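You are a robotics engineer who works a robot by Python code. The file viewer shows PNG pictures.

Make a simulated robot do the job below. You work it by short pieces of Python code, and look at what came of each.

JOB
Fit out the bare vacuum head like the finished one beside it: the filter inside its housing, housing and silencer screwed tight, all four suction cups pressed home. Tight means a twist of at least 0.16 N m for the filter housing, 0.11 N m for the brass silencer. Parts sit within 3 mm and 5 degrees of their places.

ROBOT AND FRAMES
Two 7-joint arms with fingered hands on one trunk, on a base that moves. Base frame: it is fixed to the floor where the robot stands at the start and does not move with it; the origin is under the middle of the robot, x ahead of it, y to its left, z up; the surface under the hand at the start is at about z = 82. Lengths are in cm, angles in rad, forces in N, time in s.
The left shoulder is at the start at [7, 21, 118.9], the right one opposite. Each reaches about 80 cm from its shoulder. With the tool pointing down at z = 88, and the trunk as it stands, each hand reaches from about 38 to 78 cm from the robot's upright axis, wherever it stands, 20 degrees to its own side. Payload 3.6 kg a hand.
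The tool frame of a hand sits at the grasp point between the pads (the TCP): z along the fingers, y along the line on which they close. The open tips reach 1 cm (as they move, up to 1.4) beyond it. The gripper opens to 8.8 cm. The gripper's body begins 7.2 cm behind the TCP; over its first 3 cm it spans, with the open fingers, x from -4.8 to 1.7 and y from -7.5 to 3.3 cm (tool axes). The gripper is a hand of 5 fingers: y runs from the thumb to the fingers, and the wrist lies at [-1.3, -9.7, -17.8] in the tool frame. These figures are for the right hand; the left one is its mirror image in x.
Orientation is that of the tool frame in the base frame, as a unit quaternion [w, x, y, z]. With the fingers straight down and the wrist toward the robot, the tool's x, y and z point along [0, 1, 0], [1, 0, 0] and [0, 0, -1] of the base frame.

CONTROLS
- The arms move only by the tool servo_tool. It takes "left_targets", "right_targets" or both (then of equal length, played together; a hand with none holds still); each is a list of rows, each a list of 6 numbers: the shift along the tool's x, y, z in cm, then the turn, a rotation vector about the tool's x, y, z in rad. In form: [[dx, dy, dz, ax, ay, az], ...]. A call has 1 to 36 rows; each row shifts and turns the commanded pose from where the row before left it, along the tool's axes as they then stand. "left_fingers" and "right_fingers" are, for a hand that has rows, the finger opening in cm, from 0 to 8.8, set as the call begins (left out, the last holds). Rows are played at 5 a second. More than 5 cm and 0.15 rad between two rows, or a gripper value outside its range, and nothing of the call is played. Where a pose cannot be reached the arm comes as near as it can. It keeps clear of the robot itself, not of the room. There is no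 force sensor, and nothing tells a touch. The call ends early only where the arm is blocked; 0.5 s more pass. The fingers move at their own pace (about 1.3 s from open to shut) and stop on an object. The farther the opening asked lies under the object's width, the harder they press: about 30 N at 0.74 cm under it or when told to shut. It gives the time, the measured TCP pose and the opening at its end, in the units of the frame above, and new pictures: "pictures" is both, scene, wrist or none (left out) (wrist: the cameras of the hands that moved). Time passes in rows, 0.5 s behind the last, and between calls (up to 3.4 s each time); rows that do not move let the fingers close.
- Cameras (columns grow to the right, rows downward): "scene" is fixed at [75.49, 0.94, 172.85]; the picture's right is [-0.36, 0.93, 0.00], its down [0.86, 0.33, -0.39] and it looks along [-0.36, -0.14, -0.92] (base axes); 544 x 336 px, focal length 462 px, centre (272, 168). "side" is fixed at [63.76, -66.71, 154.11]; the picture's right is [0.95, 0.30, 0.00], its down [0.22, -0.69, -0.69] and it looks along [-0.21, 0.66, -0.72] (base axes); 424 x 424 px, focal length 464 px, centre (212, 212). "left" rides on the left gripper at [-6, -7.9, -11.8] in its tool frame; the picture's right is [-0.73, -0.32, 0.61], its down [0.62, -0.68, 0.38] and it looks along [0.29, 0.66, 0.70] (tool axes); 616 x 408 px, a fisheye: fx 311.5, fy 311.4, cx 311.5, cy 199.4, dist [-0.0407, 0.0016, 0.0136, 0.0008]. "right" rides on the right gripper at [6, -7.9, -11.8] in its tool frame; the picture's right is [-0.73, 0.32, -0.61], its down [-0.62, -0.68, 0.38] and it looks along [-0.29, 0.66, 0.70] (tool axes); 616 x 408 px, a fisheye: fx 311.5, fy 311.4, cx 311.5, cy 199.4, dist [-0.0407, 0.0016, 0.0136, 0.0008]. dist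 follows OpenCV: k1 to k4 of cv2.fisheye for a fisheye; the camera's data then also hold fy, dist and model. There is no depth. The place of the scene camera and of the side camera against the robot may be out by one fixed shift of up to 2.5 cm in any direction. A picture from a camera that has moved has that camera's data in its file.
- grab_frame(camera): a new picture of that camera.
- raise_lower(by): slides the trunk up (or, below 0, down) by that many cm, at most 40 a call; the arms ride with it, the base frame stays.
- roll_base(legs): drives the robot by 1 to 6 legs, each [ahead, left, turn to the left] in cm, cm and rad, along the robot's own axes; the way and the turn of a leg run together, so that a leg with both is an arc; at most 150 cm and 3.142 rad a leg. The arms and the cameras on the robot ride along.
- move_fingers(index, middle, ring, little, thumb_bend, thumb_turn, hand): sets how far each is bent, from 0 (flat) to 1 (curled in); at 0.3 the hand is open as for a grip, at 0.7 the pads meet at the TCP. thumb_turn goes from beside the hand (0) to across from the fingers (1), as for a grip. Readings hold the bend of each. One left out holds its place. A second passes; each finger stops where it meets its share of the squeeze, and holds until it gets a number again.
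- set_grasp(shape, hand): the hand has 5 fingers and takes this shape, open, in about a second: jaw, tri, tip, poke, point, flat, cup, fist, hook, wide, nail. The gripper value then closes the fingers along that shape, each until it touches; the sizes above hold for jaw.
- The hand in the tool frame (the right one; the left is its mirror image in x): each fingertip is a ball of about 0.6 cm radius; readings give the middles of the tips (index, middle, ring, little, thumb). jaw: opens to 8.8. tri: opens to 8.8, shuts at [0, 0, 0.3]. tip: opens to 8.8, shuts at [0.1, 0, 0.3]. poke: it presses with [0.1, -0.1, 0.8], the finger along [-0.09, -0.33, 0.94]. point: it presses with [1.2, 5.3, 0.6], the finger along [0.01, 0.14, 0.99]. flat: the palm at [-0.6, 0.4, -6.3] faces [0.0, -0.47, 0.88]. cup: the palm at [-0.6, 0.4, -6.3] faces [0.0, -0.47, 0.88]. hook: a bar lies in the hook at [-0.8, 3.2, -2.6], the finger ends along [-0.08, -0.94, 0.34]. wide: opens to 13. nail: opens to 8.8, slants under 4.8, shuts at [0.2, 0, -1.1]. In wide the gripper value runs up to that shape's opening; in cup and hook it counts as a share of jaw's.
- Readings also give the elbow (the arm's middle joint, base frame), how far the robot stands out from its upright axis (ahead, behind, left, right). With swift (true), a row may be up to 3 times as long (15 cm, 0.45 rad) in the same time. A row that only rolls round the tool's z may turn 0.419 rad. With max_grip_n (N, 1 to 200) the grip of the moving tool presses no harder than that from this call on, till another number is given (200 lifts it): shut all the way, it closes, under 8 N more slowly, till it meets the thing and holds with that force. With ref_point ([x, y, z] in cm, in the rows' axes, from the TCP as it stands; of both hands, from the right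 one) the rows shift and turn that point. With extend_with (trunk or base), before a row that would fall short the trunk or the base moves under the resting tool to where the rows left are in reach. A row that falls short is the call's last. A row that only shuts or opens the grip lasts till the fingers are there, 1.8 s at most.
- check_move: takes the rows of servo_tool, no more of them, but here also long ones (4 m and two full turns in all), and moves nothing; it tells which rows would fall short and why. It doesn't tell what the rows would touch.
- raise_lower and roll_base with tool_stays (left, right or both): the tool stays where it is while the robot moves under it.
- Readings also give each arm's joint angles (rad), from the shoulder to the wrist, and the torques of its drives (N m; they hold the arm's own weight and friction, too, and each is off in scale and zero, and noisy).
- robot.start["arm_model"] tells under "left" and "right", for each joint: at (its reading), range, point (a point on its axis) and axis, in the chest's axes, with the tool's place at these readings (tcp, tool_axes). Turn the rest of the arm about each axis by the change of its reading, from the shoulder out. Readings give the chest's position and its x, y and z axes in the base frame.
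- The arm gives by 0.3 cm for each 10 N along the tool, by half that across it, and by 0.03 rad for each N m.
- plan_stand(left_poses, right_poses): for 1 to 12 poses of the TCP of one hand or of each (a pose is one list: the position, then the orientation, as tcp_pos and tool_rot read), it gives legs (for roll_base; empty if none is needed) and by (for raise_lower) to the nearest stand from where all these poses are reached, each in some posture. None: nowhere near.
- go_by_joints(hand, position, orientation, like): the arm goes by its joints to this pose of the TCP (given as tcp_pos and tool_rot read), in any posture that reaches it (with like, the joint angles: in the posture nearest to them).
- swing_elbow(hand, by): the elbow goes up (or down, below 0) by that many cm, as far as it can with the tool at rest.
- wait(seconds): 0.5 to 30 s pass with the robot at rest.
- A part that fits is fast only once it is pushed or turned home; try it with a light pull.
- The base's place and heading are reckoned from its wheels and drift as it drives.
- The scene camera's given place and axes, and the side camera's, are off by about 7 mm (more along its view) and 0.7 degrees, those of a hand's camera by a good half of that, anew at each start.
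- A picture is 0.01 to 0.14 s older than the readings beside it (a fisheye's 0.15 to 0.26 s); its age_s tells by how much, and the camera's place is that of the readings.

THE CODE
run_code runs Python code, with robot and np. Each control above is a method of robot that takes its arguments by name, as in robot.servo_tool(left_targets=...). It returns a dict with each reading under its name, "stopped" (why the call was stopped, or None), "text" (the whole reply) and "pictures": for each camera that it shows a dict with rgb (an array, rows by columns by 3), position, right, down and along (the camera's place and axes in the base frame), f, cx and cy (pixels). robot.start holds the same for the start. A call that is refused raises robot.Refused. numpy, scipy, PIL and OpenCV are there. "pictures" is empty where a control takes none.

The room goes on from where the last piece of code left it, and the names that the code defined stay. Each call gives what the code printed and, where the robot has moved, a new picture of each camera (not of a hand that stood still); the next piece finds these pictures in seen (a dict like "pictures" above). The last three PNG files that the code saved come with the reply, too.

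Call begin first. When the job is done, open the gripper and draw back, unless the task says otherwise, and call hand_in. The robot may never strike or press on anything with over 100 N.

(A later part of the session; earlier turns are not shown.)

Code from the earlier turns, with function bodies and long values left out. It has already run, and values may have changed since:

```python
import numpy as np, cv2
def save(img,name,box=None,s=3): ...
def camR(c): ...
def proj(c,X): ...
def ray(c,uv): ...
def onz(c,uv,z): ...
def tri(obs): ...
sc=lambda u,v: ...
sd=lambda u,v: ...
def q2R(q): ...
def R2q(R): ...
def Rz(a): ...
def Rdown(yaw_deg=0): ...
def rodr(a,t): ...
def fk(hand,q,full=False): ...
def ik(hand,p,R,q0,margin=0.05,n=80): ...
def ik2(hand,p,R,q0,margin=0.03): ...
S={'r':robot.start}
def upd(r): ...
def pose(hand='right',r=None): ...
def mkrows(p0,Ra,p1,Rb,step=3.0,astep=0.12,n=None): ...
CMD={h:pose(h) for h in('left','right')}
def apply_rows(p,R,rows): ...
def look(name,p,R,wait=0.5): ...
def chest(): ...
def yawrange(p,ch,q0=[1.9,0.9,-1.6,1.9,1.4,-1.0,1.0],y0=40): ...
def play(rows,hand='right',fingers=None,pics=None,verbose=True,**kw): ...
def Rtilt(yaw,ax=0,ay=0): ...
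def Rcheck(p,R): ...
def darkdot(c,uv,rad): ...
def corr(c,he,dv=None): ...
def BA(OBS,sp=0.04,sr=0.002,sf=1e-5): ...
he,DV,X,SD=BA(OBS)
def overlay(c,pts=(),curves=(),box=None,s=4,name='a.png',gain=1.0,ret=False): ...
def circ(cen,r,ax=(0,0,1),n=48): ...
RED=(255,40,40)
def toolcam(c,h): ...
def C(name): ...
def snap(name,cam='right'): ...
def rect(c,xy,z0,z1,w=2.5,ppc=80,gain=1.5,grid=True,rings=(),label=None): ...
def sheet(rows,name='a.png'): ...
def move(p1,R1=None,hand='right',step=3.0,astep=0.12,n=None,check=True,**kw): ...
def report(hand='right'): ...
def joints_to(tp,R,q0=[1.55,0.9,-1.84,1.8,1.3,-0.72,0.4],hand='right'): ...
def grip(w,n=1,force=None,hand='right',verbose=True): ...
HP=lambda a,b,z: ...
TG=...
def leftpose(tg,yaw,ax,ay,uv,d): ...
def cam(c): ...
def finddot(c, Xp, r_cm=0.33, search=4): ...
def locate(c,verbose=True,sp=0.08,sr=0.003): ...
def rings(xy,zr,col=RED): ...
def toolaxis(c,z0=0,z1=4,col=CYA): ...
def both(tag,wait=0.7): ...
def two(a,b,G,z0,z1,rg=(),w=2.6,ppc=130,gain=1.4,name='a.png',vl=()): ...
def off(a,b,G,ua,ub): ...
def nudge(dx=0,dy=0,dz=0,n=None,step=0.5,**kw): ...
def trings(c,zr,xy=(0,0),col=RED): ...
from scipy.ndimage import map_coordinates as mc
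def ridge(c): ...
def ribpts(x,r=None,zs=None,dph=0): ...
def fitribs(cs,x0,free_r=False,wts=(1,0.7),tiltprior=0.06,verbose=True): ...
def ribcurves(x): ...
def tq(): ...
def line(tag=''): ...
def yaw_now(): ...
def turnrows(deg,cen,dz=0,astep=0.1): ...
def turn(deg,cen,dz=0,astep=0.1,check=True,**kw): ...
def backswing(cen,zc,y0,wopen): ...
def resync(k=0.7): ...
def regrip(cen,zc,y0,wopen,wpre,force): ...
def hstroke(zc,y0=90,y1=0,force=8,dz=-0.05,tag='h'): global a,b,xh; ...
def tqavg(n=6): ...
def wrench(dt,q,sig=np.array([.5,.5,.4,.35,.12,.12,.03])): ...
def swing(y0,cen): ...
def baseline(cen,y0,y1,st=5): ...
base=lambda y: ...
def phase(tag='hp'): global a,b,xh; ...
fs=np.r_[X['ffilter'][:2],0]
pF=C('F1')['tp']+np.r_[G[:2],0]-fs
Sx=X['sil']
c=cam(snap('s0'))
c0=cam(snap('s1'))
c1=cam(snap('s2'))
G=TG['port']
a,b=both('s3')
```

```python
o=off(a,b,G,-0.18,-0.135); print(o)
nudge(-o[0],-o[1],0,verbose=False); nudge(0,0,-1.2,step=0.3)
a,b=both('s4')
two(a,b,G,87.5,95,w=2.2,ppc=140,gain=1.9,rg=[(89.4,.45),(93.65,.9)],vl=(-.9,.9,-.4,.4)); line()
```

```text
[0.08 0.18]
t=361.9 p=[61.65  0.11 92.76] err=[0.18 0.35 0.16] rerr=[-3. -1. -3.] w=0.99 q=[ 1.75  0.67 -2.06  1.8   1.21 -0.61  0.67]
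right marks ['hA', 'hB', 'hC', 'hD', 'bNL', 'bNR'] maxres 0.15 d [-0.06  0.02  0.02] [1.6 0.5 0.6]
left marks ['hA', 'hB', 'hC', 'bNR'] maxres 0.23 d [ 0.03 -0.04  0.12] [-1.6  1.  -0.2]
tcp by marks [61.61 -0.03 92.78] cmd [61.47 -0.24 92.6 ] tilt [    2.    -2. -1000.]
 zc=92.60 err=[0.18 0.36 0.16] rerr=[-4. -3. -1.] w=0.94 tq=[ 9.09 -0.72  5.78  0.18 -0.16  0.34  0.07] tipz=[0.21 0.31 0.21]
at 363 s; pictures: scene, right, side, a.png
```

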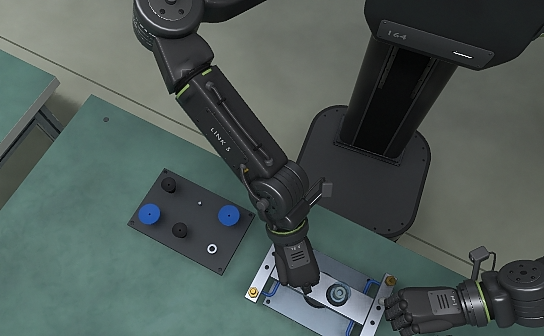

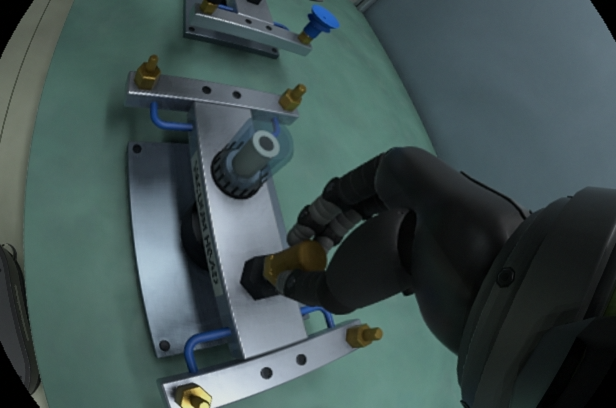

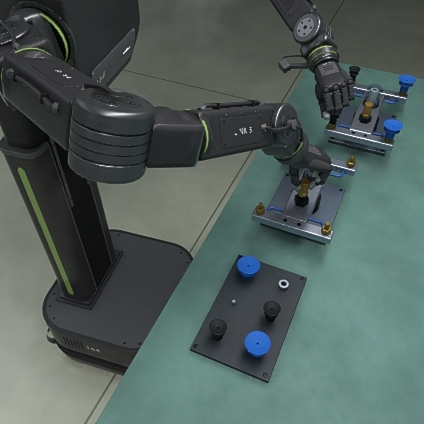

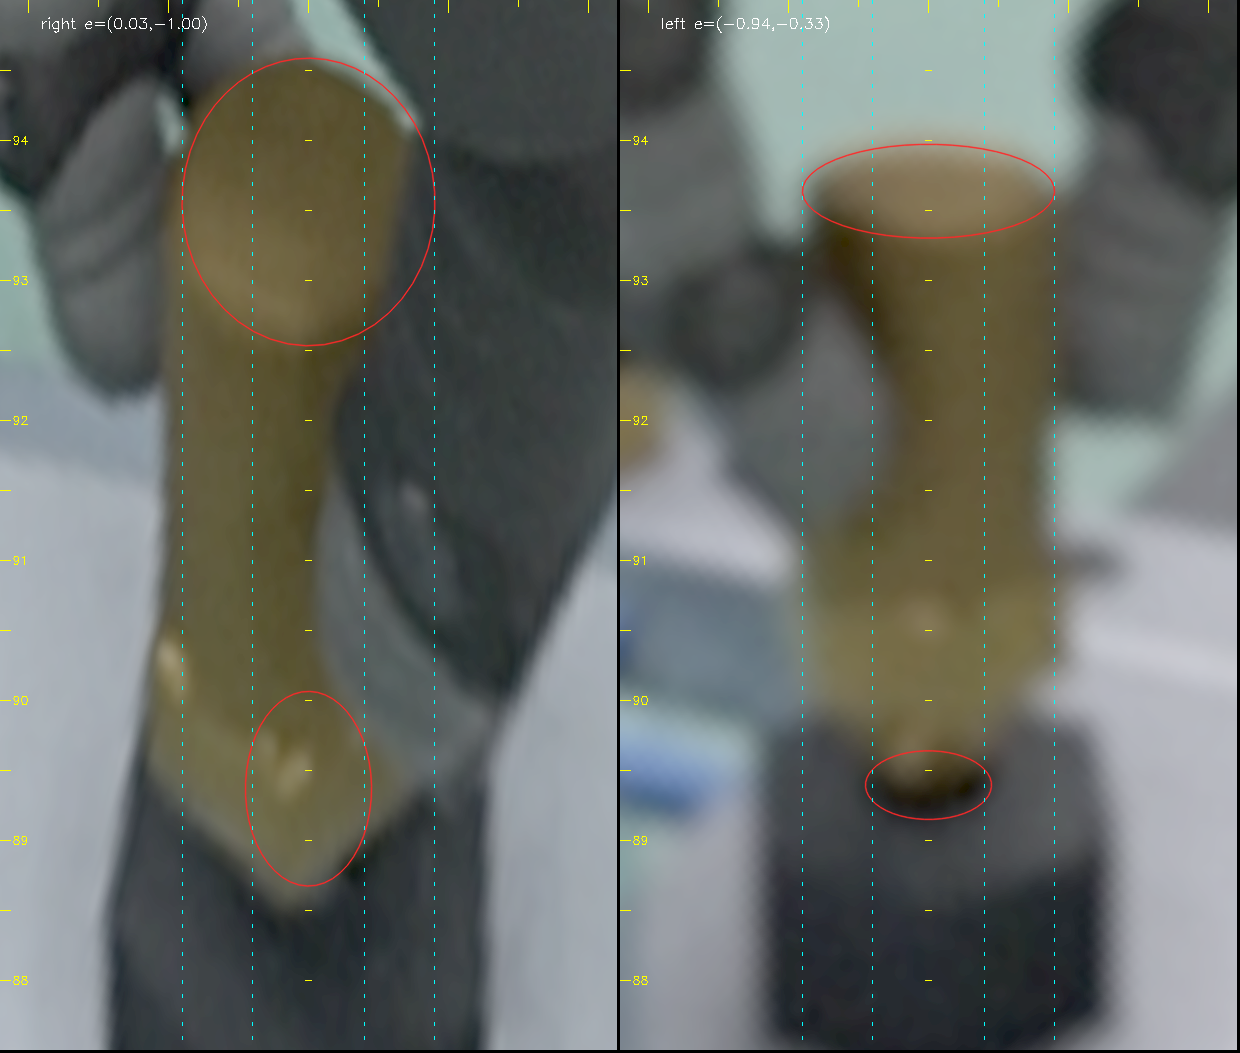

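```python
o=off(a,b,G,-0.09,0.0); print(o)
nudge(-o[0],-o[1],0,verbose=False); line(); t0=tqavg(2).mean(0)
for i in range(6):
    nudge(0,0,-0.12,n=2,verbose=False); w,_=wrench(tq()-t0,np.array(S['r']['right_joint angles'])); line('F %s'%w[:3])
    if w[2]<-3.5: break
a,b=both('s5')
two(a,b,G,87.5,95,w=2.2,ppc=140,gain=1.9,rg=[(89.4,.45),(93.3,.9)],vl=(-.9,.9,-.4,.4)); line()
```

```text
[-0.03  0.09]
 zc=92.60 err=[0.04 0.18 0.06] rerr=[-4. -3. -3.] w=0.98 tq=[ 8.75 -0.94  5.9  -0.13 -0.11  0.37  0.07] tipz=[0.21 0.3  0.36]
F [ 0.   -0.34 -0.27] zc=92.48 err=[0.16 0.14 0.12] rerr=[-2. -4. -1.] w=1.16 tq=[ 8.76 -0.53  5.64  0.07 -0.1   0.38  0.04] tipz=[0.21 0.35 0.28]
F [ 1.22  0.94 -1.11] zc=92.36 err=[0.02 0.19 0.12] rerr=[-2. -4. -1.] w=1.16 tq=[ 8.93 -1.31  5.7  -0.13 -0.23  0.36  0.12] tipz=[0.21 0.35 0.28]
F [-0.29 -0.04 -0.22] zc=92.24 err=[-0.06  0.09  0.21] rerr=[-2. -4. -1.] w=1.15 tq=[ 8.87 -0.55  5.6   0.41 -0.21  0.37  0.11] tipz=[0.21 0.35 0.28]
F [ 0.54 -0.03 -1.05] zc=92.12 err=[0.1  0.1  0.33] rerr=[-2. -4. -1.] w=1.15 tq=[ 8.62 -0.75  5.46  0.05 -0.21  0.34  0.01] tipz=[0.21 0.35 0.28]
F [ 1.14 -0.63 -0.98] zc=92.00 err=[-0.03  0.14  0.23] rerr=[-2. -4. -1.] w=1.15 tq=[ 8.7  -0.37  5.53 -0.41 -0.3   0.17  0.05] tipz=[0.21 0.35 0.28]
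F [ 1.35 -0.6  -2.7 ] zc=91.88 err=[-0.02  0.16  0.31] rerr=[-2. -4. -1.] w=1.15 tq=[ 8.16 -0.51  4.7  -0.38 -0.29  0.07  0.01] tipz=[0.21 0.35 0.28]
right marks ['hA', 'hB', 'hC', 'hD', 'bNL', 'bNR'] maxres 0.23 d [ 0.03  0.1  -0.07] [ 0.3 -1.   1.4]
left marks ['hA', 'hB', 'hC', 'bNR'] maxres 0.23 d [ 0.02 -0.05  0.12] [-1.5  1.1 -0.1]
tcp by marks [61.55 -0.12 92.18] cmd [61.5  -0.33 91.88] tilt [    4.    -2. -1000.]
 zc=91.88 err=[-0.02  0.16  0.3 ] rerr=[-4. -3. -1.] w=1.16 tq=[ 8.03 -0.63  4.38 -0.12 -0.23  0.03  0.01] tipz=[0.21 0.32 0.28]
at 369 s; pictures: scene, right, side, a.png
```

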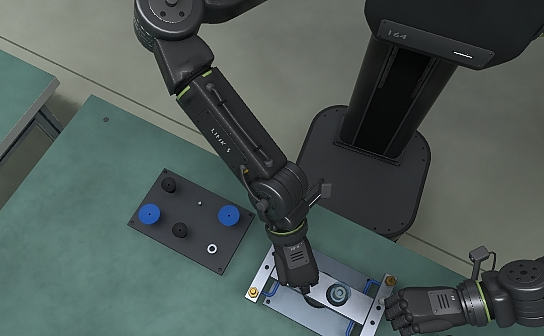

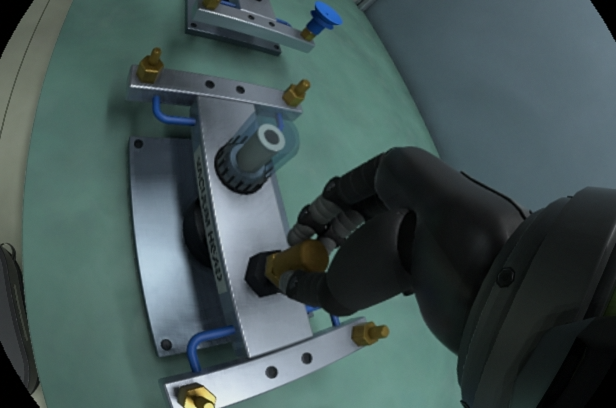

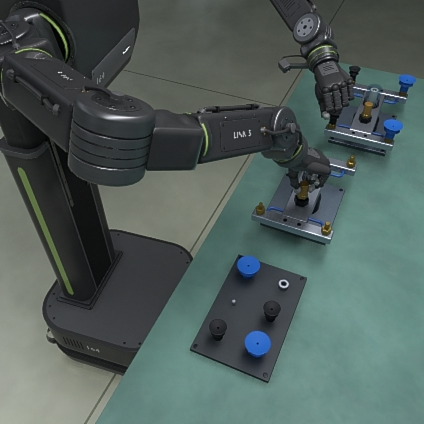

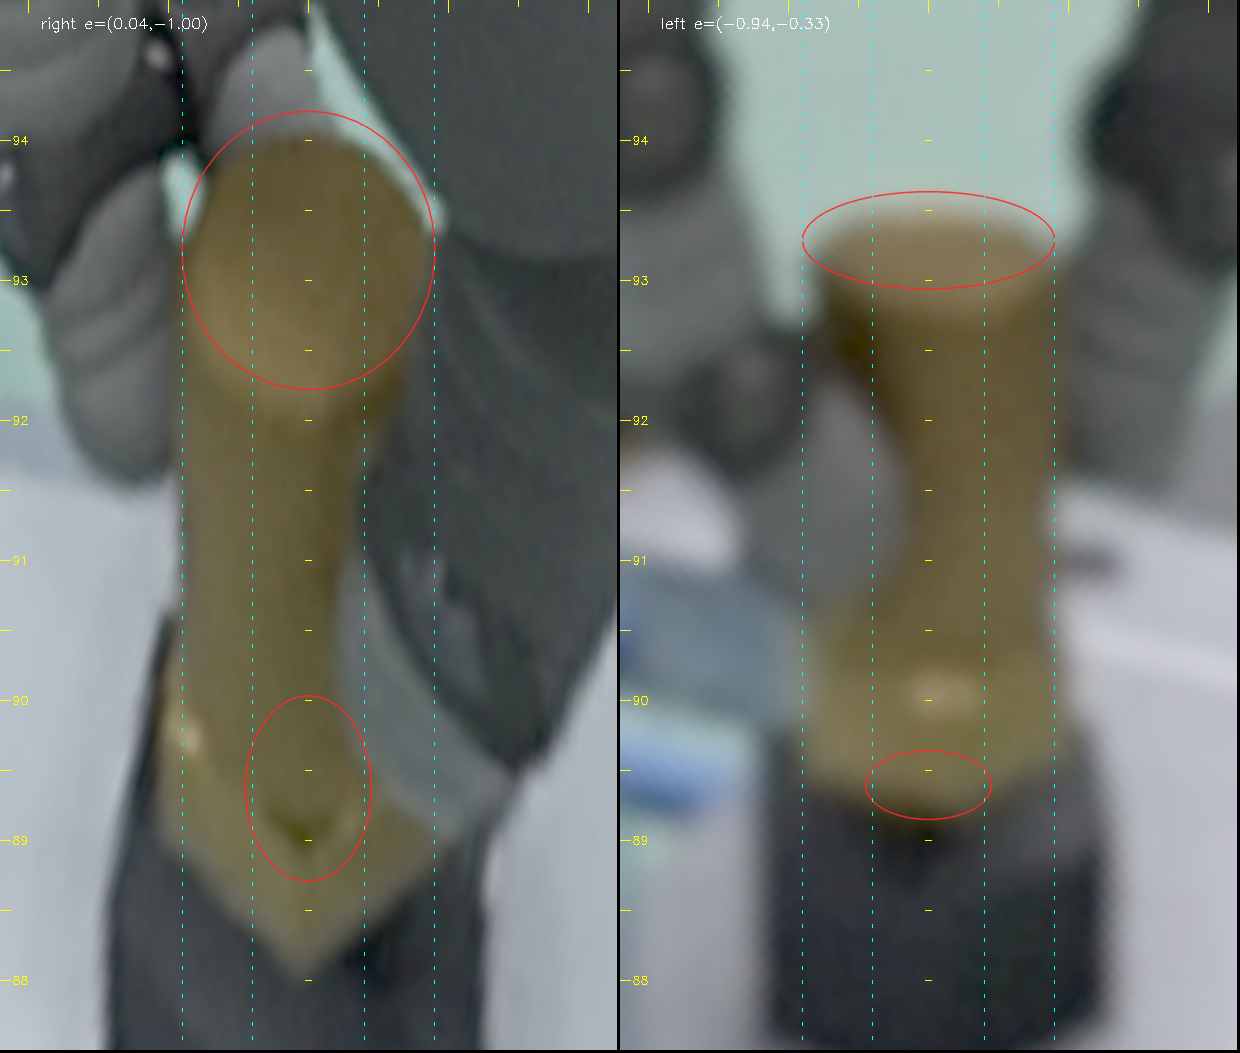

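```python
cenS=CMD['right'][0][:2]+[0,0.05]
turn(60,cenS,dz=0)
turn(-55,cenS,dz=-0.03); turn(-55,cenS,dz=-0.03)
a,b=both('s6')
two(a,b,G,87.5,95,w=2.2,ppc=120,gain=1.9,rg=[(89.4,.45),(93.1,.9)],vl=(-.9,.9,-.4,.4)); line()
```

```text
yaw 100 zc=91.88 err=[0.6  0.28 0.25] rerr=[  9. -11.  -6.] w=0.71 tq=[ 6.7  -0.36  1.92  2.74  1.2  -2.23  0.57] tipz=[0.36 0.21 0.2 ]
yaw 45 zc=91.85 err=[ 0.36 -0.1   0.14] rerr=[ -0. -11.  -3.] w=0.75 tq=[ 7.53 -3.28  5.72  2.98  0.81  0.78  0.41] tipz=[0.46 0.1  0.22]
yaw -10 zc=91.82 err=[ 0.02 -0.39  0.25] rerr=[-6. -2.  0.] w=0.55 tq=[ 8.13 -3.94  6.99  0.93 -0.65  1.5   0.45] tipz=[0.46 0.13 0.38]
right marks ['hA', 'hB', 'hC', 'bNL', 'bNR', 'bFL'] maxres 0.44 d [-0.12  0.09 -0.05] [-0.4  0.1  2.6]
left marks ['hA', 'hB', 'hC', 'bNR'] maxres 0.23 d [-0.04 -0.06  0.05] [-0.4  2.1 -1.8]
tcp by marks [61.39 -0.62 92.05] cmd [61.46 -0.31 91.82] tilt [    3.    -7. -1000.]
 zc=91.82 err=[ 0.02 -0.39  0.23] rerr=[-6. -2. -2.] w=0.62 tq=[ 8.83 -3.58  7.14  0.92 -0.7   1.49  0.39] tipz=[0.46 0.13 0.19]
at 378 s; pictures: scene, right, side, a.png
```

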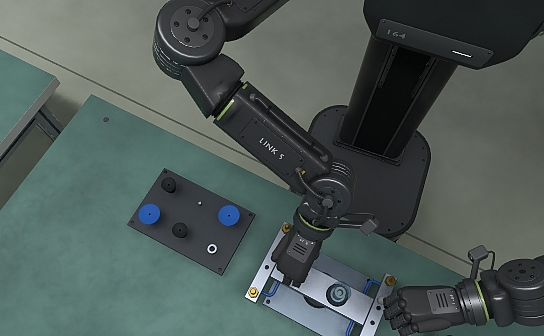

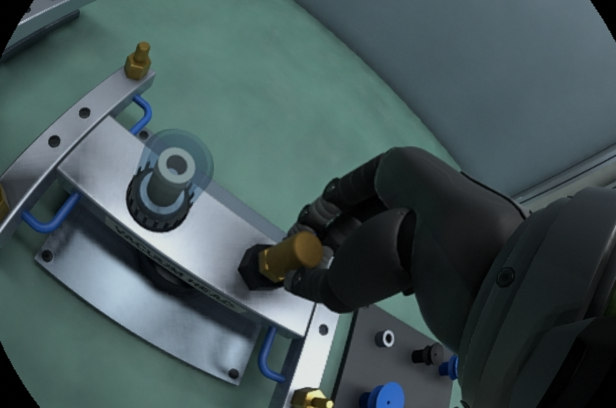

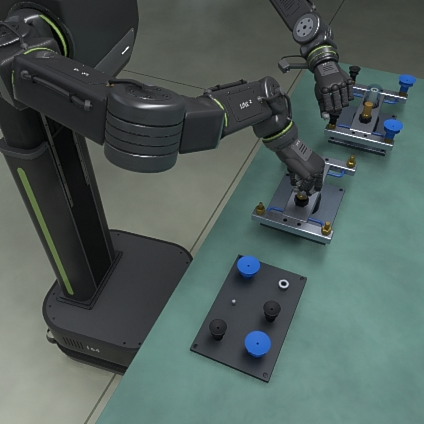

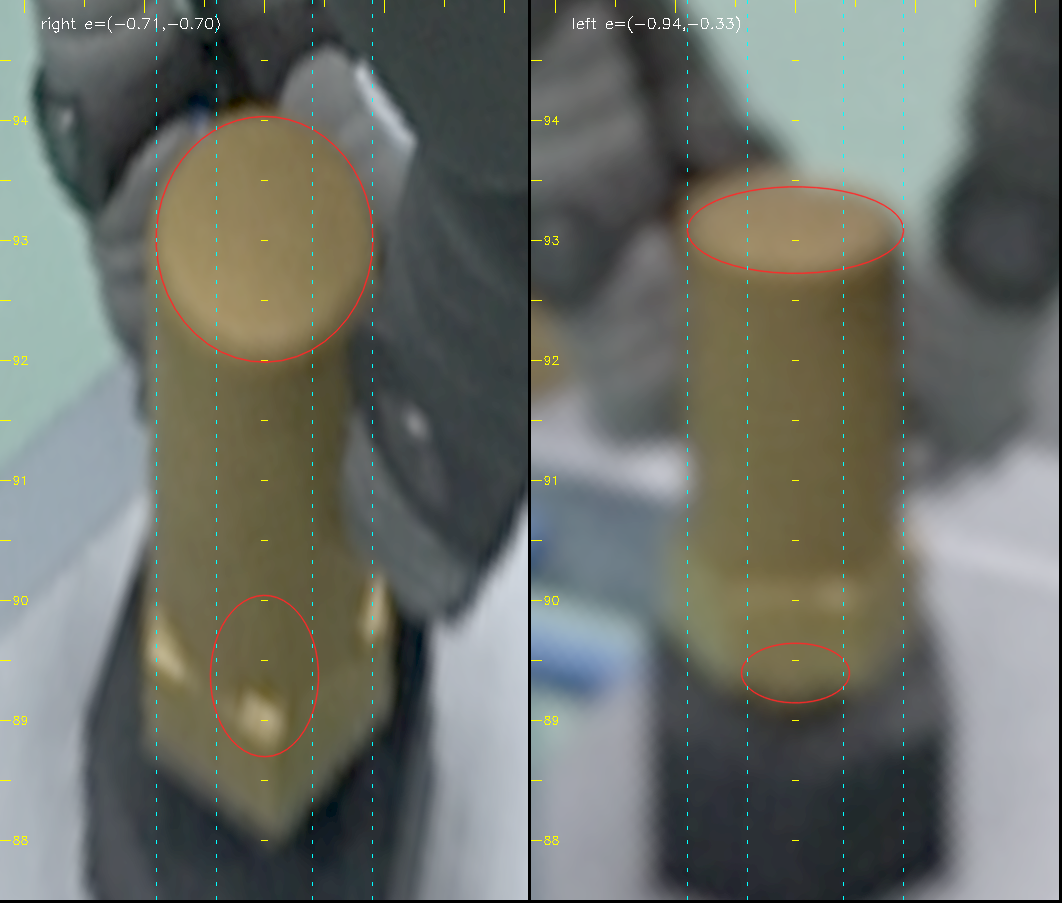

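```python
grip(3.8); line('open'); resync()
cenS=G[:2].copy()
move([cenS[0],cenS[1],92.2],Rdown(-10),verbose=False); swing(30,cenS)
a,b=both('s7')
def hexpts(cen,ph,r,z): 
    t=np.radians(ph+60*np.arange(7)); return np.c_[cen[0]+r*np.cos(t),cen[1]+r*np.sin(t),np.full(7,z)]
def hexcurves(ph,zt): return [(hexpts(G,ph,1.08,zt-3.25),RED),(hexpts(G,ph,1.08,zt-2.65),RED),(circ([G[0],G[1],zt],.9),RED)]
two(a,b,G,87.5,95,w=2.2,ppc=120,gain=1.9,rg=hexcurves(21,93.13)); line()
```

```text
w 3.8 -> 3.95 bend [0.53, 0.52, 0.96, 0.97, 0.52, 1.0] tips [[0.7, 2.53, 0.23], [-0.76, 2.53, 0.27], [-2.07, -0.63, -4.7], [-3.12, -0.76, -5.23], [-0.05, -2.53, 0.19]]
open zc=91.82 err=[0.   0.14 0.23] rerr=[-2. -4.  0.] w=3.95 tq=[ 9.06 -0.65  5.37  0.14 -0.43  0.02  0.08] tipz=[0.23 0.27 0.19]
right marks ['hA', 'hB', 'hC', 'hD', 'bNL', 'bNR'] maxres 0.22 d [-0.16  0.01 -0.06] [ 1.5 -1.1  2.1]
left marks ['hA', 'hB', 'hC', 'bNR'] maxres 0.28 d [-0.01 -0.15  0.11] [-3.4  2.2 -1.7]
tcp by marks [61.65 -0.02 92.31] cmd [61.55 -0.06 92.2 ] tilt [    6.     1. -1000.]
 zc=92.20 err=[ 0.12 -0.13  0.12] rerr=[-2. -3. -3.] w=3.95 tq=[ 8.85 -0.87  5.67  0.14 -0.22  0.23  0.08] tipz=[0.23 0.27 0.19]
at 383 s; pictures: scene, right, side, a.png
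```

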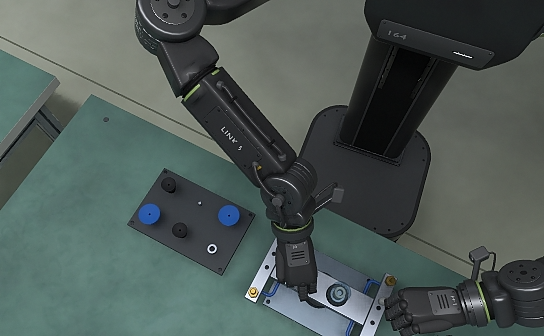

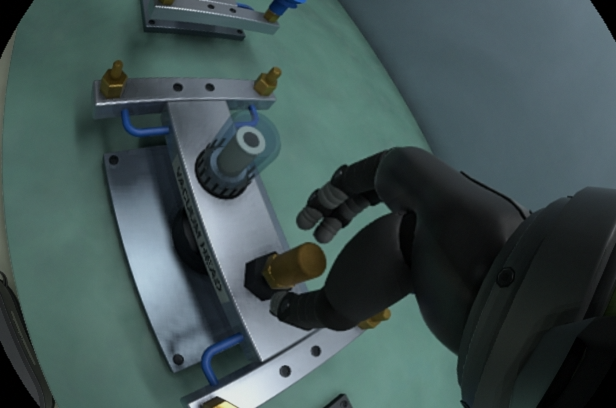

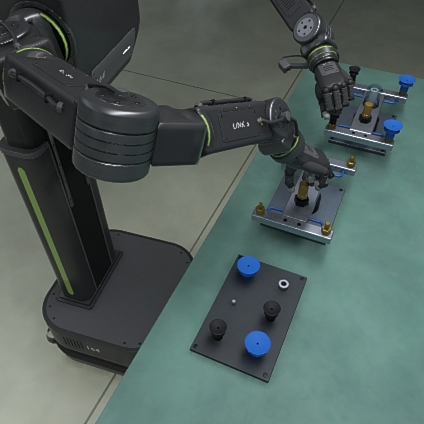

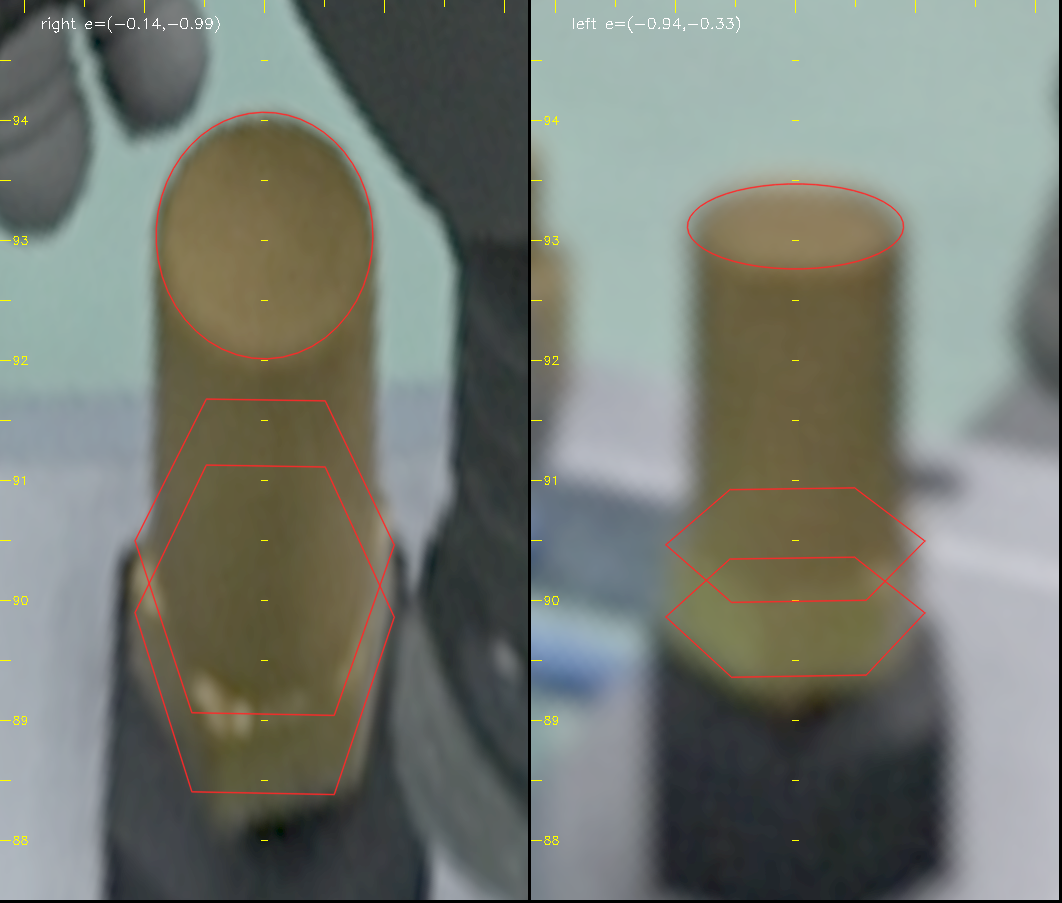

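```python
def brass(c):
    im=cv2.GaussianBlur(c['rgb'].astype(np.float32),(0,0),0.5); return (im[...,0]-im[...,2])/(im.sum(2)/3+25)
SH={'hb':3.35,'r':1.08}
def fitsil(a,b,z0,verbose=True):
    # top height from the end face outline in both cameras, hexagon phase from its lower edge in the right camera
    best=None; Bs=[brass(a),brass(b)]
    def edge(c,B,Pin,Pout):
        u=proj(c,Pin); v=proj(c,Pout); return (mc(B,[u[:,1],u[:,0]],order=1)-mc(B,[v[:,1],v[:,0]],order=1))
    zs=np.arange(z0-0.4,z0+0.4,0.01); zz=[]
    for c,B in zip((a,b),Bs):
        az=np.arctan2(*(G[:2]-c['position'][:2])[::-1]); t=az+np.radians(np.linspace(-50,50,21)); s_=[]
        for z in zs:
            Pn=np.c_[G[0]+.86*np.cos(t),G[1]+.86*np.sin(t),np.full(21,z)]; s_.append(edge(c,B,Pn-[0,0,.1],Pn+[0,0,.1]).mean())
        zz.append(zs[np.argmax(s_)])
    az=np.arctan2(*(a['position'][:2]-G[:2])[::-1]); t=az+np.radians(np.linspace(-70,70,57)); S_=[]
    for ph in np.arange(0,60,1.):
        rr=SH['r']*np.cos(np.pi/6)/np.cos((t-np.radians(ph))%(np.pi/3)-np.pi/6)
        for zb in np.arange(z0-3.7,z0-3.0,0.02):
            f=lambda dr,dz:np.c_[G[0]+(rr+dr)*np.cos(t),G[1]+(rr+dr)*np.sin(t),np.full(57,zb+dz)]
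            S_.append((edge(a,Bs[0],f(-.04,.04),f(.04,-.04)).mean(),ph,zb))
    s_,ph,zb=max(S_)
    if verbose: print('   top z R %.2f L %.2f | hex phase %.0f bottom %.2f score %.2f'%(zz[0],zz[1],ph,zb,s_))
    return zz,ph,zb
def hexcurves(ph,zb,zt): return [(hexpts(G,ph,1.08,zb),RED),(circ([G[0],G[1],zt],.86),RED)]
print(fitsil(a,b,93.1))
nudge(-0.1,0,0,verbose=False); cenS=CMD['right'][0][:2].copy()
BLs=baseline(cenS,80,-10,15)
ys=np.array(sorted(BLs)); PFs=np.polyfit(ys,np.array([BLs[y] for y in ys]),3)
baseS=lambda y:sum(PFs[i]*y**(3-i) for i in range(4))
swing(80,cenS); grip(2.4,verbose=False); line('pre'); grip(0,force=20,verbose=False)
def sline():
    y=yaw_now(); w,_=wrench(tq()-baseS(y),np.array(S['r']['right_joint angles'])); R=CMD['right'][1]; tp=np.array(S['r']['right_fingertips'])[[0,1,4]]
    print('yaw %.0f Tz %.2f Ftool %s w %.2f tips %s'%(y,w[5],R.T@w[:3],S['r']['right_width'],tp[:,:2].ravel())); return w
sline()
for i in range(4):
    play(turnrows(-15,cenS,-0.005),verbose=False); w=sline()
    if np.linalg.norm(w[:2])>7 or w[5]<-0.25: break
a,b=both('s8'); zz,ph,zb=fitsil(a,b,93.05)
two(a,b,G,87.5,95,w=2.2,ppc=110,gain=1.9,rg=hexcurves(ph,zb,zz[0]))
```

```text
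top z R 93.09 L 93.12 | hex phase 34 bottom 89.78 score 0.17
([np.float64(93.09000000000019), np.float64(93.1200000000002)], np.float64(34.0), np.float64(89.77999999999992))
pre zc=92.20 err=[0.2  0.01 0.08] rerr=[ 2. -4. -2.] w=2.56 tq=[ 9.65 -0.58  5.61  0.46  0.16  0.3   0.08] tipz=[0.29 0.25 0.32]
yaw 80 Tz 0.02 Ftool [-0.26  0.28 -0.08] w 1.40 tips [ 0.78  0.97 -0.78  1.02 -0.03 -1.48]
yaw 65 Tz -0.04 Ftool [ 0.17 -0.17 -0.22] w 1.11 tips [ 0.95  1.01 -0.92  0.98  0.01 -1.37]
yaw 50 Tz -0.09 Ftool [ 0.53  1.57 -0.56] w 1.05 tips [ 0.9   0.82 -1.05  0.9  -0.15 -1.28]
yaw 35 Tz -0.00 Ftool [ 1.68 -0.36  1.08] w 1.02 tips [ 0.41  1.04 -0.69  0.89 -0.15 -1.32]
yaw 20 Tz -0.10 Ftool [ 2.46 -0.95  1.89] w 0.98 tips [ 0.61  0.97 -0.67  1.02 -0.12 -1.39]
right marks ['hA', 'hB', 'hC', 'hD', 'bNL', 'bNR'] maxres 0.24 d [-0.03 -0.03 -0.02] [ 1.6 -2.7  1.2]
left marks ['hA', 'hB', 'hC', 'bNR'] maxres 0.27 d [-0.05 -0.06  0.06] [-1.8  2.3 -1.2]
tcp by marks [61.66 -0.2  92.28] cmd [61.45 -0.06 92.18] tilt [    9.     6. -1000.]
   top z R 93.13 L 93.09 | hex phase 39 bottom 89.71 score 0.19
at 408 s; pictures: scene, right, side, a.png
```

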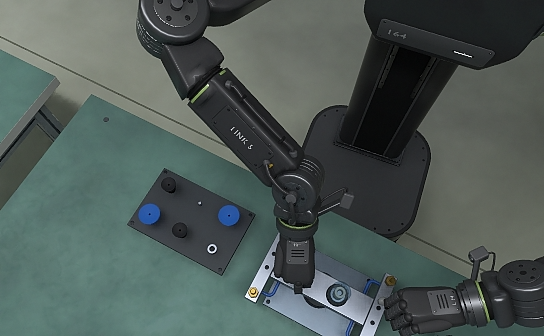

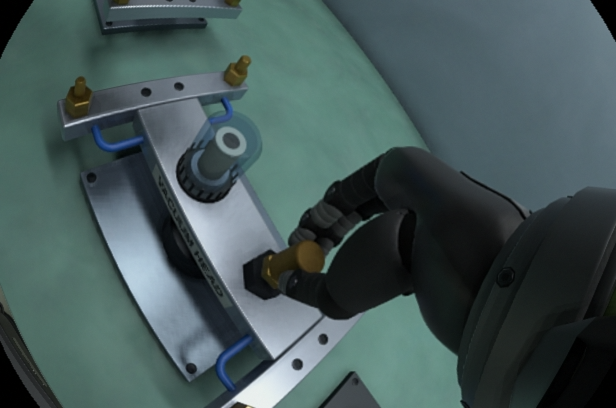

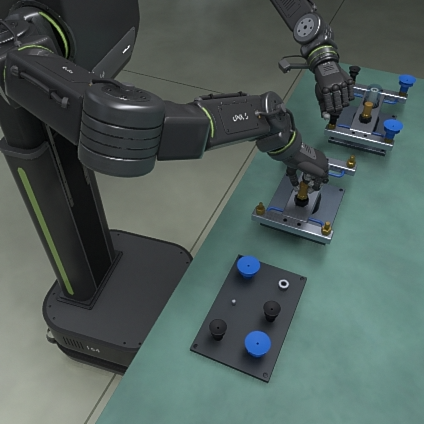

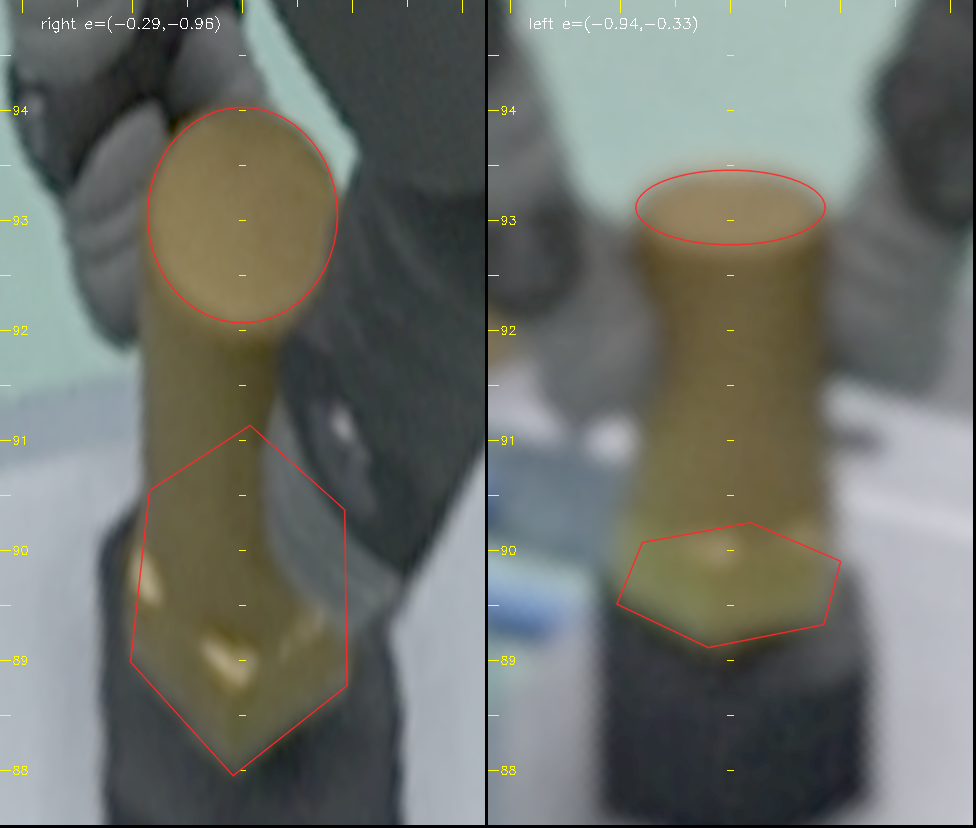

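```python
def centre(target,k=1.0,verbose=False):
    # move the open hand so that its measured TCP is at target; returns the commanded centre
    c=locate(snap('ctr'),False); p=0.65*c['tp']+0.35*pose()[0]; d=np.array(target)-p
    CMD['right']=(p.copy(),CMD['right'][1])
    if np.abs(d).max()>0.04: move(target,verbose=False,step=0.3)
    if verbose: print('   centred by',d)
    return np.array(target[:2])
def sstroke(zt,y0=85,y1=-5,force=14,dz=-0.03,parts=2):
    global a,b,zz,ph,zb
    ph0=ph
    grip(3.4,verbose=False); swing(y0,CMD['right'][0][:2]); grip(2.4,verbose=False)
    R=Rdown(y0); tg=np.r_[G[:2],zt-0.95]-0.08*R[:,1]
    centre(tg); grip(0,force=force,verbose=False)
    for i in range(parts):
        play(turnrows((y1-y0)/parts,G,dz/parts),verbose=False); w=sline()
        if np.linalg.norm(w[:2])>7 or w[5]<-0.25: break
    upd(robot.wait(seconds=0.5)); a=locate(snap('sR'),False); b=locate(snap('sL','left'),False)
    zz,ph,zb=fitsil(a,b,zt); slip=(ph-ph0-(yaw_now()-y0)+15)%60-15; print('   slip',round(slip)); return slip,w
zt=93.08
for i in range(4):
    s_,w=sstroke(zt); zt=0.5*zt+0.5*np.mean(zz)-0.02
    if s_>18 or np.linalg.norm(w[:2])>7 or w[5]<-0.25: break
two(a,b,G,87.5,95,w=2.2,ppc=100,gain=1.9,rg=hexcurves(ph,zb,zz[0]))
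```

```text
yaw 40 Tz -0.06 Ftool [ 0.76 -1.61 -3.02] w 1.09 tips [ 0.65  1.07 -0.7   1.25  0.01 -1.16]
yaw -5 Tz -0.06 Ftool [ 0.09 -2.21 -2.78] w 1.01 tips [ 0.79  1.13 -0.69  1.22  0.01 -1.16]
   top z R 93.17 L 93.07 | hex phase 12 bottom 89.68 score 0.17
   slip 3
yaw 40 Tz -0.07 Ftool [ 0.23 -2.8  -1.43] w 0.91 tips [ 0.74  1.03 -0.83  1.1  -0.17 -1.3 ]
yaw -5 Tz -0.10 Ftool [ 0.78 -0.04 -0.89] w 1.01 tips [ 0.66  0.99 -0.83  1.1  -0.17 -1.3 ]
   top z R 93.13 L 93.02 | hex phase 43 bottom 89.66 score 0.17
   slip 1
yaw 40 Tz -0.10 Ftool [0.3  0.48 0.06] w 1.20 tips [ 0.68  1.14 -0.79  1.22  0.04 -1.33]
yaw -5 Tz -0.08 Ftool [ 0.85 -3.06  0.28] w 1.15 tips [ 0.8   0.99 -0.73  1.25  0.04 -1.23]
   top z R 93.08 L 93.00 | hex phase 16 bottom 89.66 score 0.17
   slip 3
yaw 40 Tz -0.10 Ftool [ 0.53  0.5  -0.42] w 1.17 tips [ 0.75  0.99 -0.75  1.12 -0.18 -1.31]
yaw -5 Tz -0.13 Ftool [ 2.08 -0.67 -0.32] w 1.18 tips [ 0.64  1.13 -0.75  1.12 -0.05 -1.27]
   top z R 93.04 L 92.96 | hex phase 0 bottom 89.59 score 0.18
   slip 14
at 455 s; pictures: scene, right, side, a.png
```

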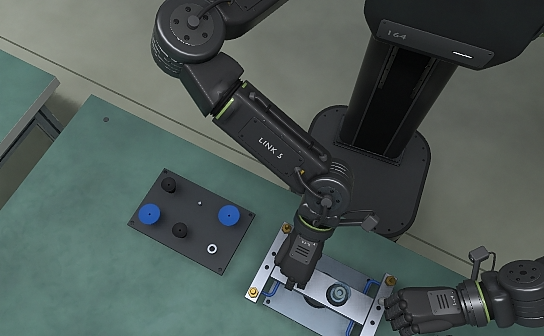

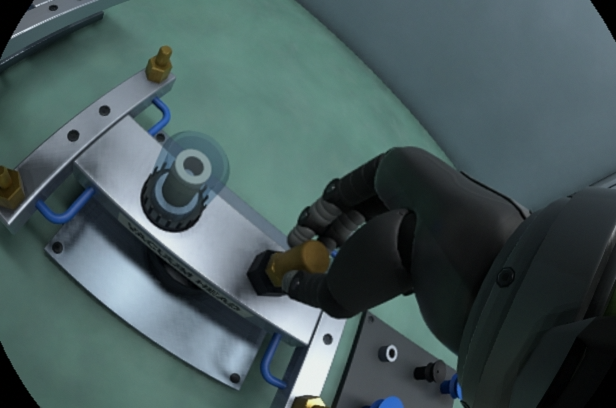

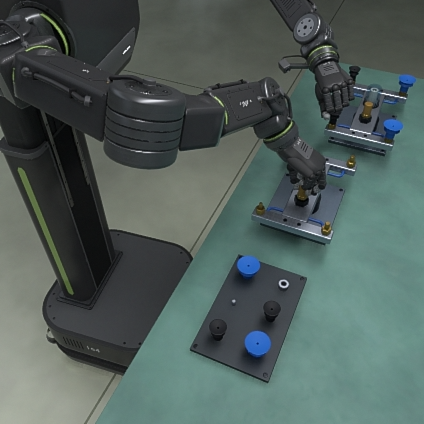

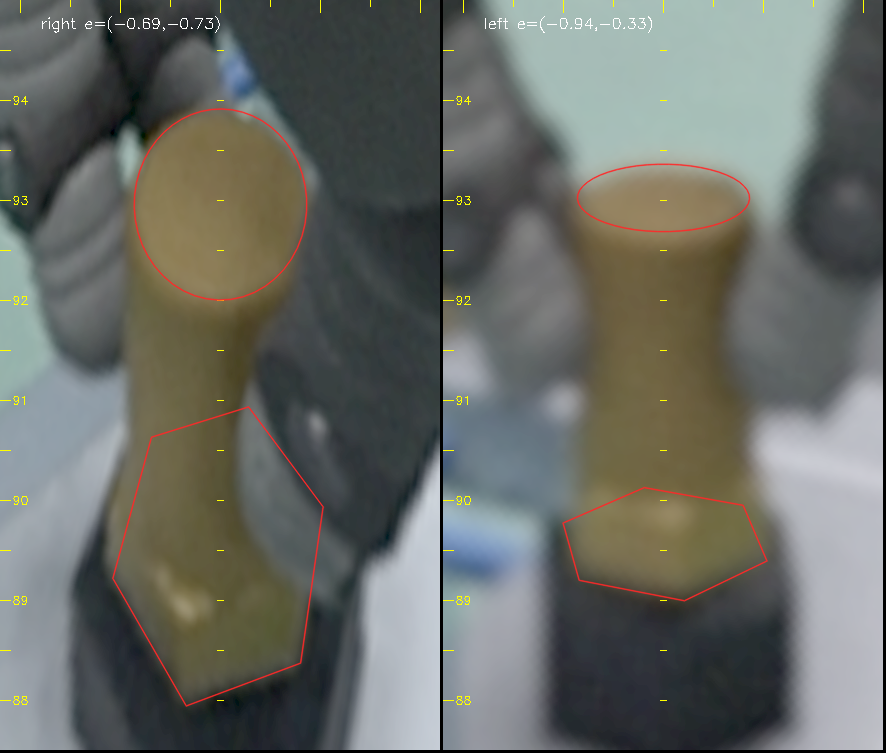

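```python
for i in range(5):
    s_,w=sstroke(zt,parts=3); zt=0.5*zt+0.5*np.mean(zz)-0.02
    if s_>20 or s_<-8 or np.linalg.norm(w[:2])>7 or w[5]<-0.22: break
two(a,b,G,87.5,95,w=2.2,ppc=100,gain=1.9,rg=hexcurves(ph,zb,zz[0]))
```

```text
yaw 55 Tz -0.07 Ftool [-1.54  0.49 -2.75] w 1.19 tips [ 0.77  1.2  -0.84  1.18  0.01 -1.15]
yaw 25 Tz -0.09 Ftool [-0.51  0.38 -1.33] w 1.18 tips [ 0.68  1.14 -0.84  1.18 -0.08 -1.18]
yaw -5 Tz -0.07 Ftool [ 0.52 -2.15 -5.04] w 1.17 tips [ 0.66  1.19 -0.84  1.18  0.   -1.21]
   top z R 93.01 L 92.92 | hex phase 28 bottom 89.57 score 0.18
   slip -2
yaw 55 Tz 0.00 Ftool [-1.29 -0.13 -1.09] w 1.13 tips [ 0.71  0.96 -0.69  1.21  0.09 -1.27]
yaw 25 Tz -0.07 Ftool [-0.44 -1.82 -0.9 ] w 1.09 tips [ 0.79  0.88 -0.69  1.21 -0.08 -1.26]
yaw -5 Tz -0.04 Ftool [-1.34 -2.08 -0.43] w 1.10 tips [ 0.71  0.98 -0.91  1.18 -0.08 -1.26]
   top z R 92.99 L 92.89 | hex phase 8 bottom 89.52 score 0.18
   slip 10
yaw 55 Tz -0.07 Ftool [-0.43  0.22 -0.42] w 0.98 tips [ 0.78  1.01 -0.77  0.94 -0.12 -1.34]
yaw 25 Tz -0.04 Ftool [ 1.16 -0.   -1.38] w 0.96 tips [ 0.78  1.01 -0.77  0.94 -0.12 -1.34]
yaw -5 Tz -0.09 Ftool [ 2.86 -0.27 -0.51] w 0.93 tips [ 0.87  0.98 -0.76  1.11 -0.12 -1.34]
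   top z R 92.90 L 92.86 | hex phase 43 bottom 89.51 score 0.19
   slip 5
yaw 55 Tz -0.09 Ftool [-0.43 -0.96 -1.04] w 1.10 tips [ 0.82  1.   -0.78  1.2  -0.04 -1.36]
yaw 25 Tz -0.03 Ftool [-0.23 -0.79 -0.8 ] w 1.13 tips [ 0.8   1.06 -0.77  1.22  0.05 -1.16]
yaw -5 Tz -0.07 Ftool [ 0.22 -2.75  0.18] w 1.00 tips [ 0.79  1.12 -0.73  1.2   0.05 -1.16]
   top z R 92.92 L 92.81 | hex phase 16 bottom 89.51 score 0.18
   slip 3
yaw 55 Tz 0.00 Ftool [ 0.58 -1.33 -0.76] w 1.13 tips [ 0.83  1.14 -0.76  1.08 -0.03 -1.26]
yaw 25 Tz -0.08 Ftool [ 1.42 -1.72 -1.95] w 1.26 tips [ 0.63  0.96 -0.86  1.12 -0.03 -1.26]
yaw -5 Tz -0.08 Ftool [ 0.99 -2.24 -0.45] w 1.13 tips [ 0.62  1.09 -0.8   1.22 -0.06 -1.23]
   top z R 92.80 L 92.74 | hex phase 49 bottom 89.41 score 0.18
   slip 3
at 524 s; pictures: scene, side, a.png
```

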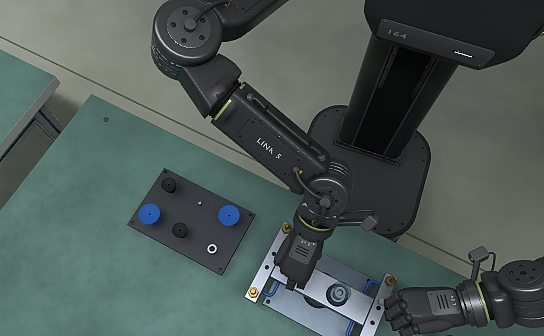

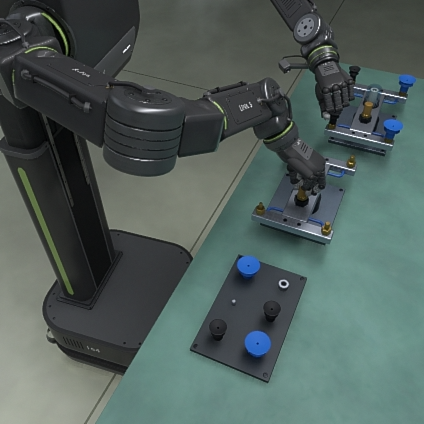

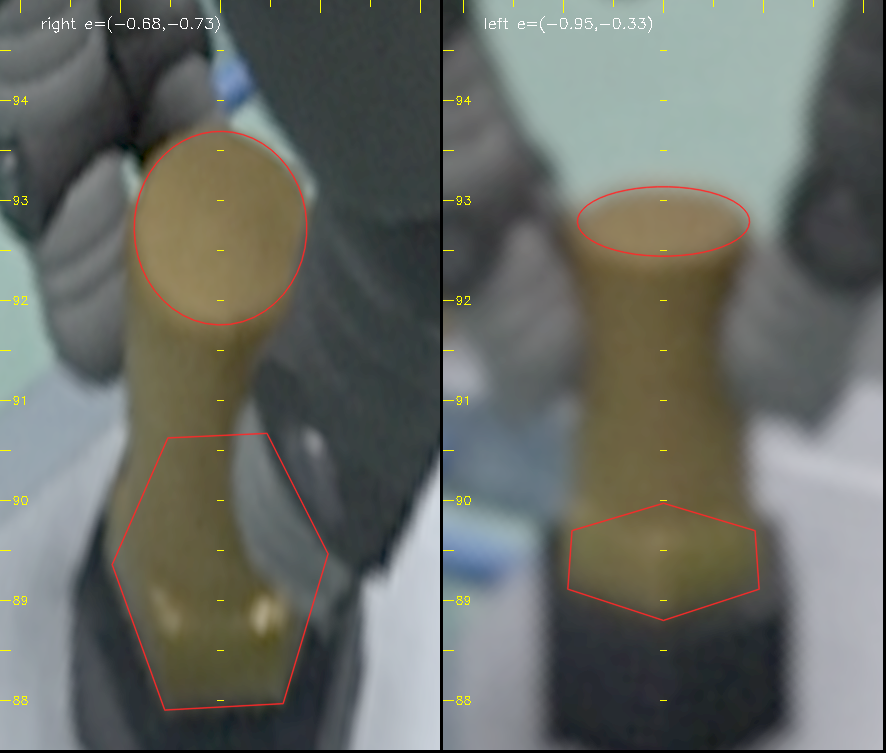

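```python
def sstroke(zt,y0=85,y1=-5,force=14,dz=-0.03,parts=2,tlim=0.2):
    global a,b,zz,ph,zb
    ph0=ph
    grip(3.4,verbose=False); swing(y0,CMD['right'][0][:2]); grip(2.4,verbose=False)
    R=Rdown(y0); tg=np.r_[G[:2],zt-0.95]-0.08*R[:,1]
    centre(tg); grip(0,force=force,verbose=False)
    for i in range(parts):
        play(turnrows((y1-y0)/parts,G,dz/parts),verbose=False); w=sline()
        if np.linalg.norm(w[:2])>7 or w[5]<-tlim: break
    upd(robot.wait(seconds=0.5)); a=locate(snap('sR'),False); b=locate(snap('sL','left'),False)
    zz,ph,zb=fitsil(a,b,zt); slip=(ph-ph0-(yaw_now()-y0)+15)%60-15; print('   slip',round(slip)); return slip,w
for i in range(4):
    s_,w=sstroke(zt,parts=5); zt=0.5*zt+0.5*np.mean(zz)-0.02
    if s_>20 or s_<-8 or np.linalg.norm(w[:2])>7 or w[5]<-0.2: break
two(a,b,G,87.5,95,w=2.2,ppc=100,gain=1.9,rg=hexcurves(ph,zb,zz[0]))
```

```text
yaw 67 Tz -0.00 Ftool [-0.62  1.61 -0.61] w 1.09 tips [ 0.71  1.03 -0.87  1.14  0.05 -1.24]
yaw 49 Tz -0.07 Ftool [-1.17  2.79 -1.52] w 1.08 tips [ 0.71  1.03 -0.87  1.14  0.05 -1.24]
yaw 31 Tz -0.13 Ftool [ 1.1   0.74 -3.24] w 1.07 tips [ 0.71  1.03 -0.87  1.14 -0.13 -1.18]
yaw 13 Tz -0.11 Ftool [ 1.39  0.32 -1.86] w 1.08 tips [ 0.71  1.03 -0.87  1.14 -0.13 -1.18]
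yaw -5 Tz -0.12 Ftool [ 1.98 -0.81 -0.71] w 1.03 tips [ 0.71  1.03 -0.74  1.22 -0.13 -1.18]
   top z R 92.82 L 92.71 | hex phase 24 bottom 89.39 score 0.18
   slip 5
yaw 67 Tz 0.01 Ftool [ 0.77  0.3  -1.57] w 1.15 tips [ 0.75  1.11 -0.77  1.15 -0.08 -1.27]
yaw 49 Tz -0.05 Ftool [-1.31 -0.06 -1.61] w 1.15 tips [ 0.75  1.11 -0.77  1.15 -0.08 -1.27]
yaw 31 Tz -0.07 Ftool [ 1.26  0.4  -1.2 ] w 1.15 tips [ 0.75  1.11 -0.77  1.15 -0.08 -1.27]
yaw 13 Tz -0.07 Ftool [ 1.45 -0.8  -1.43] w 1.05 tips [ 0.67  0.99 -0.9   1.11 -0.18 -1.34]
yaw -5 Tz -0.23 Ftool [ 2.23 -2.3  -0.31] w 0.97 tips [ 0.84  1.05 -0.57  1.18 -0.21 -1.2 ]
   top z R 92.76 L 92.69 | hex phase 15 bottom 89.42 score 0.19
   slip 21
at 554 s; pictures: scene, side, a.png
```

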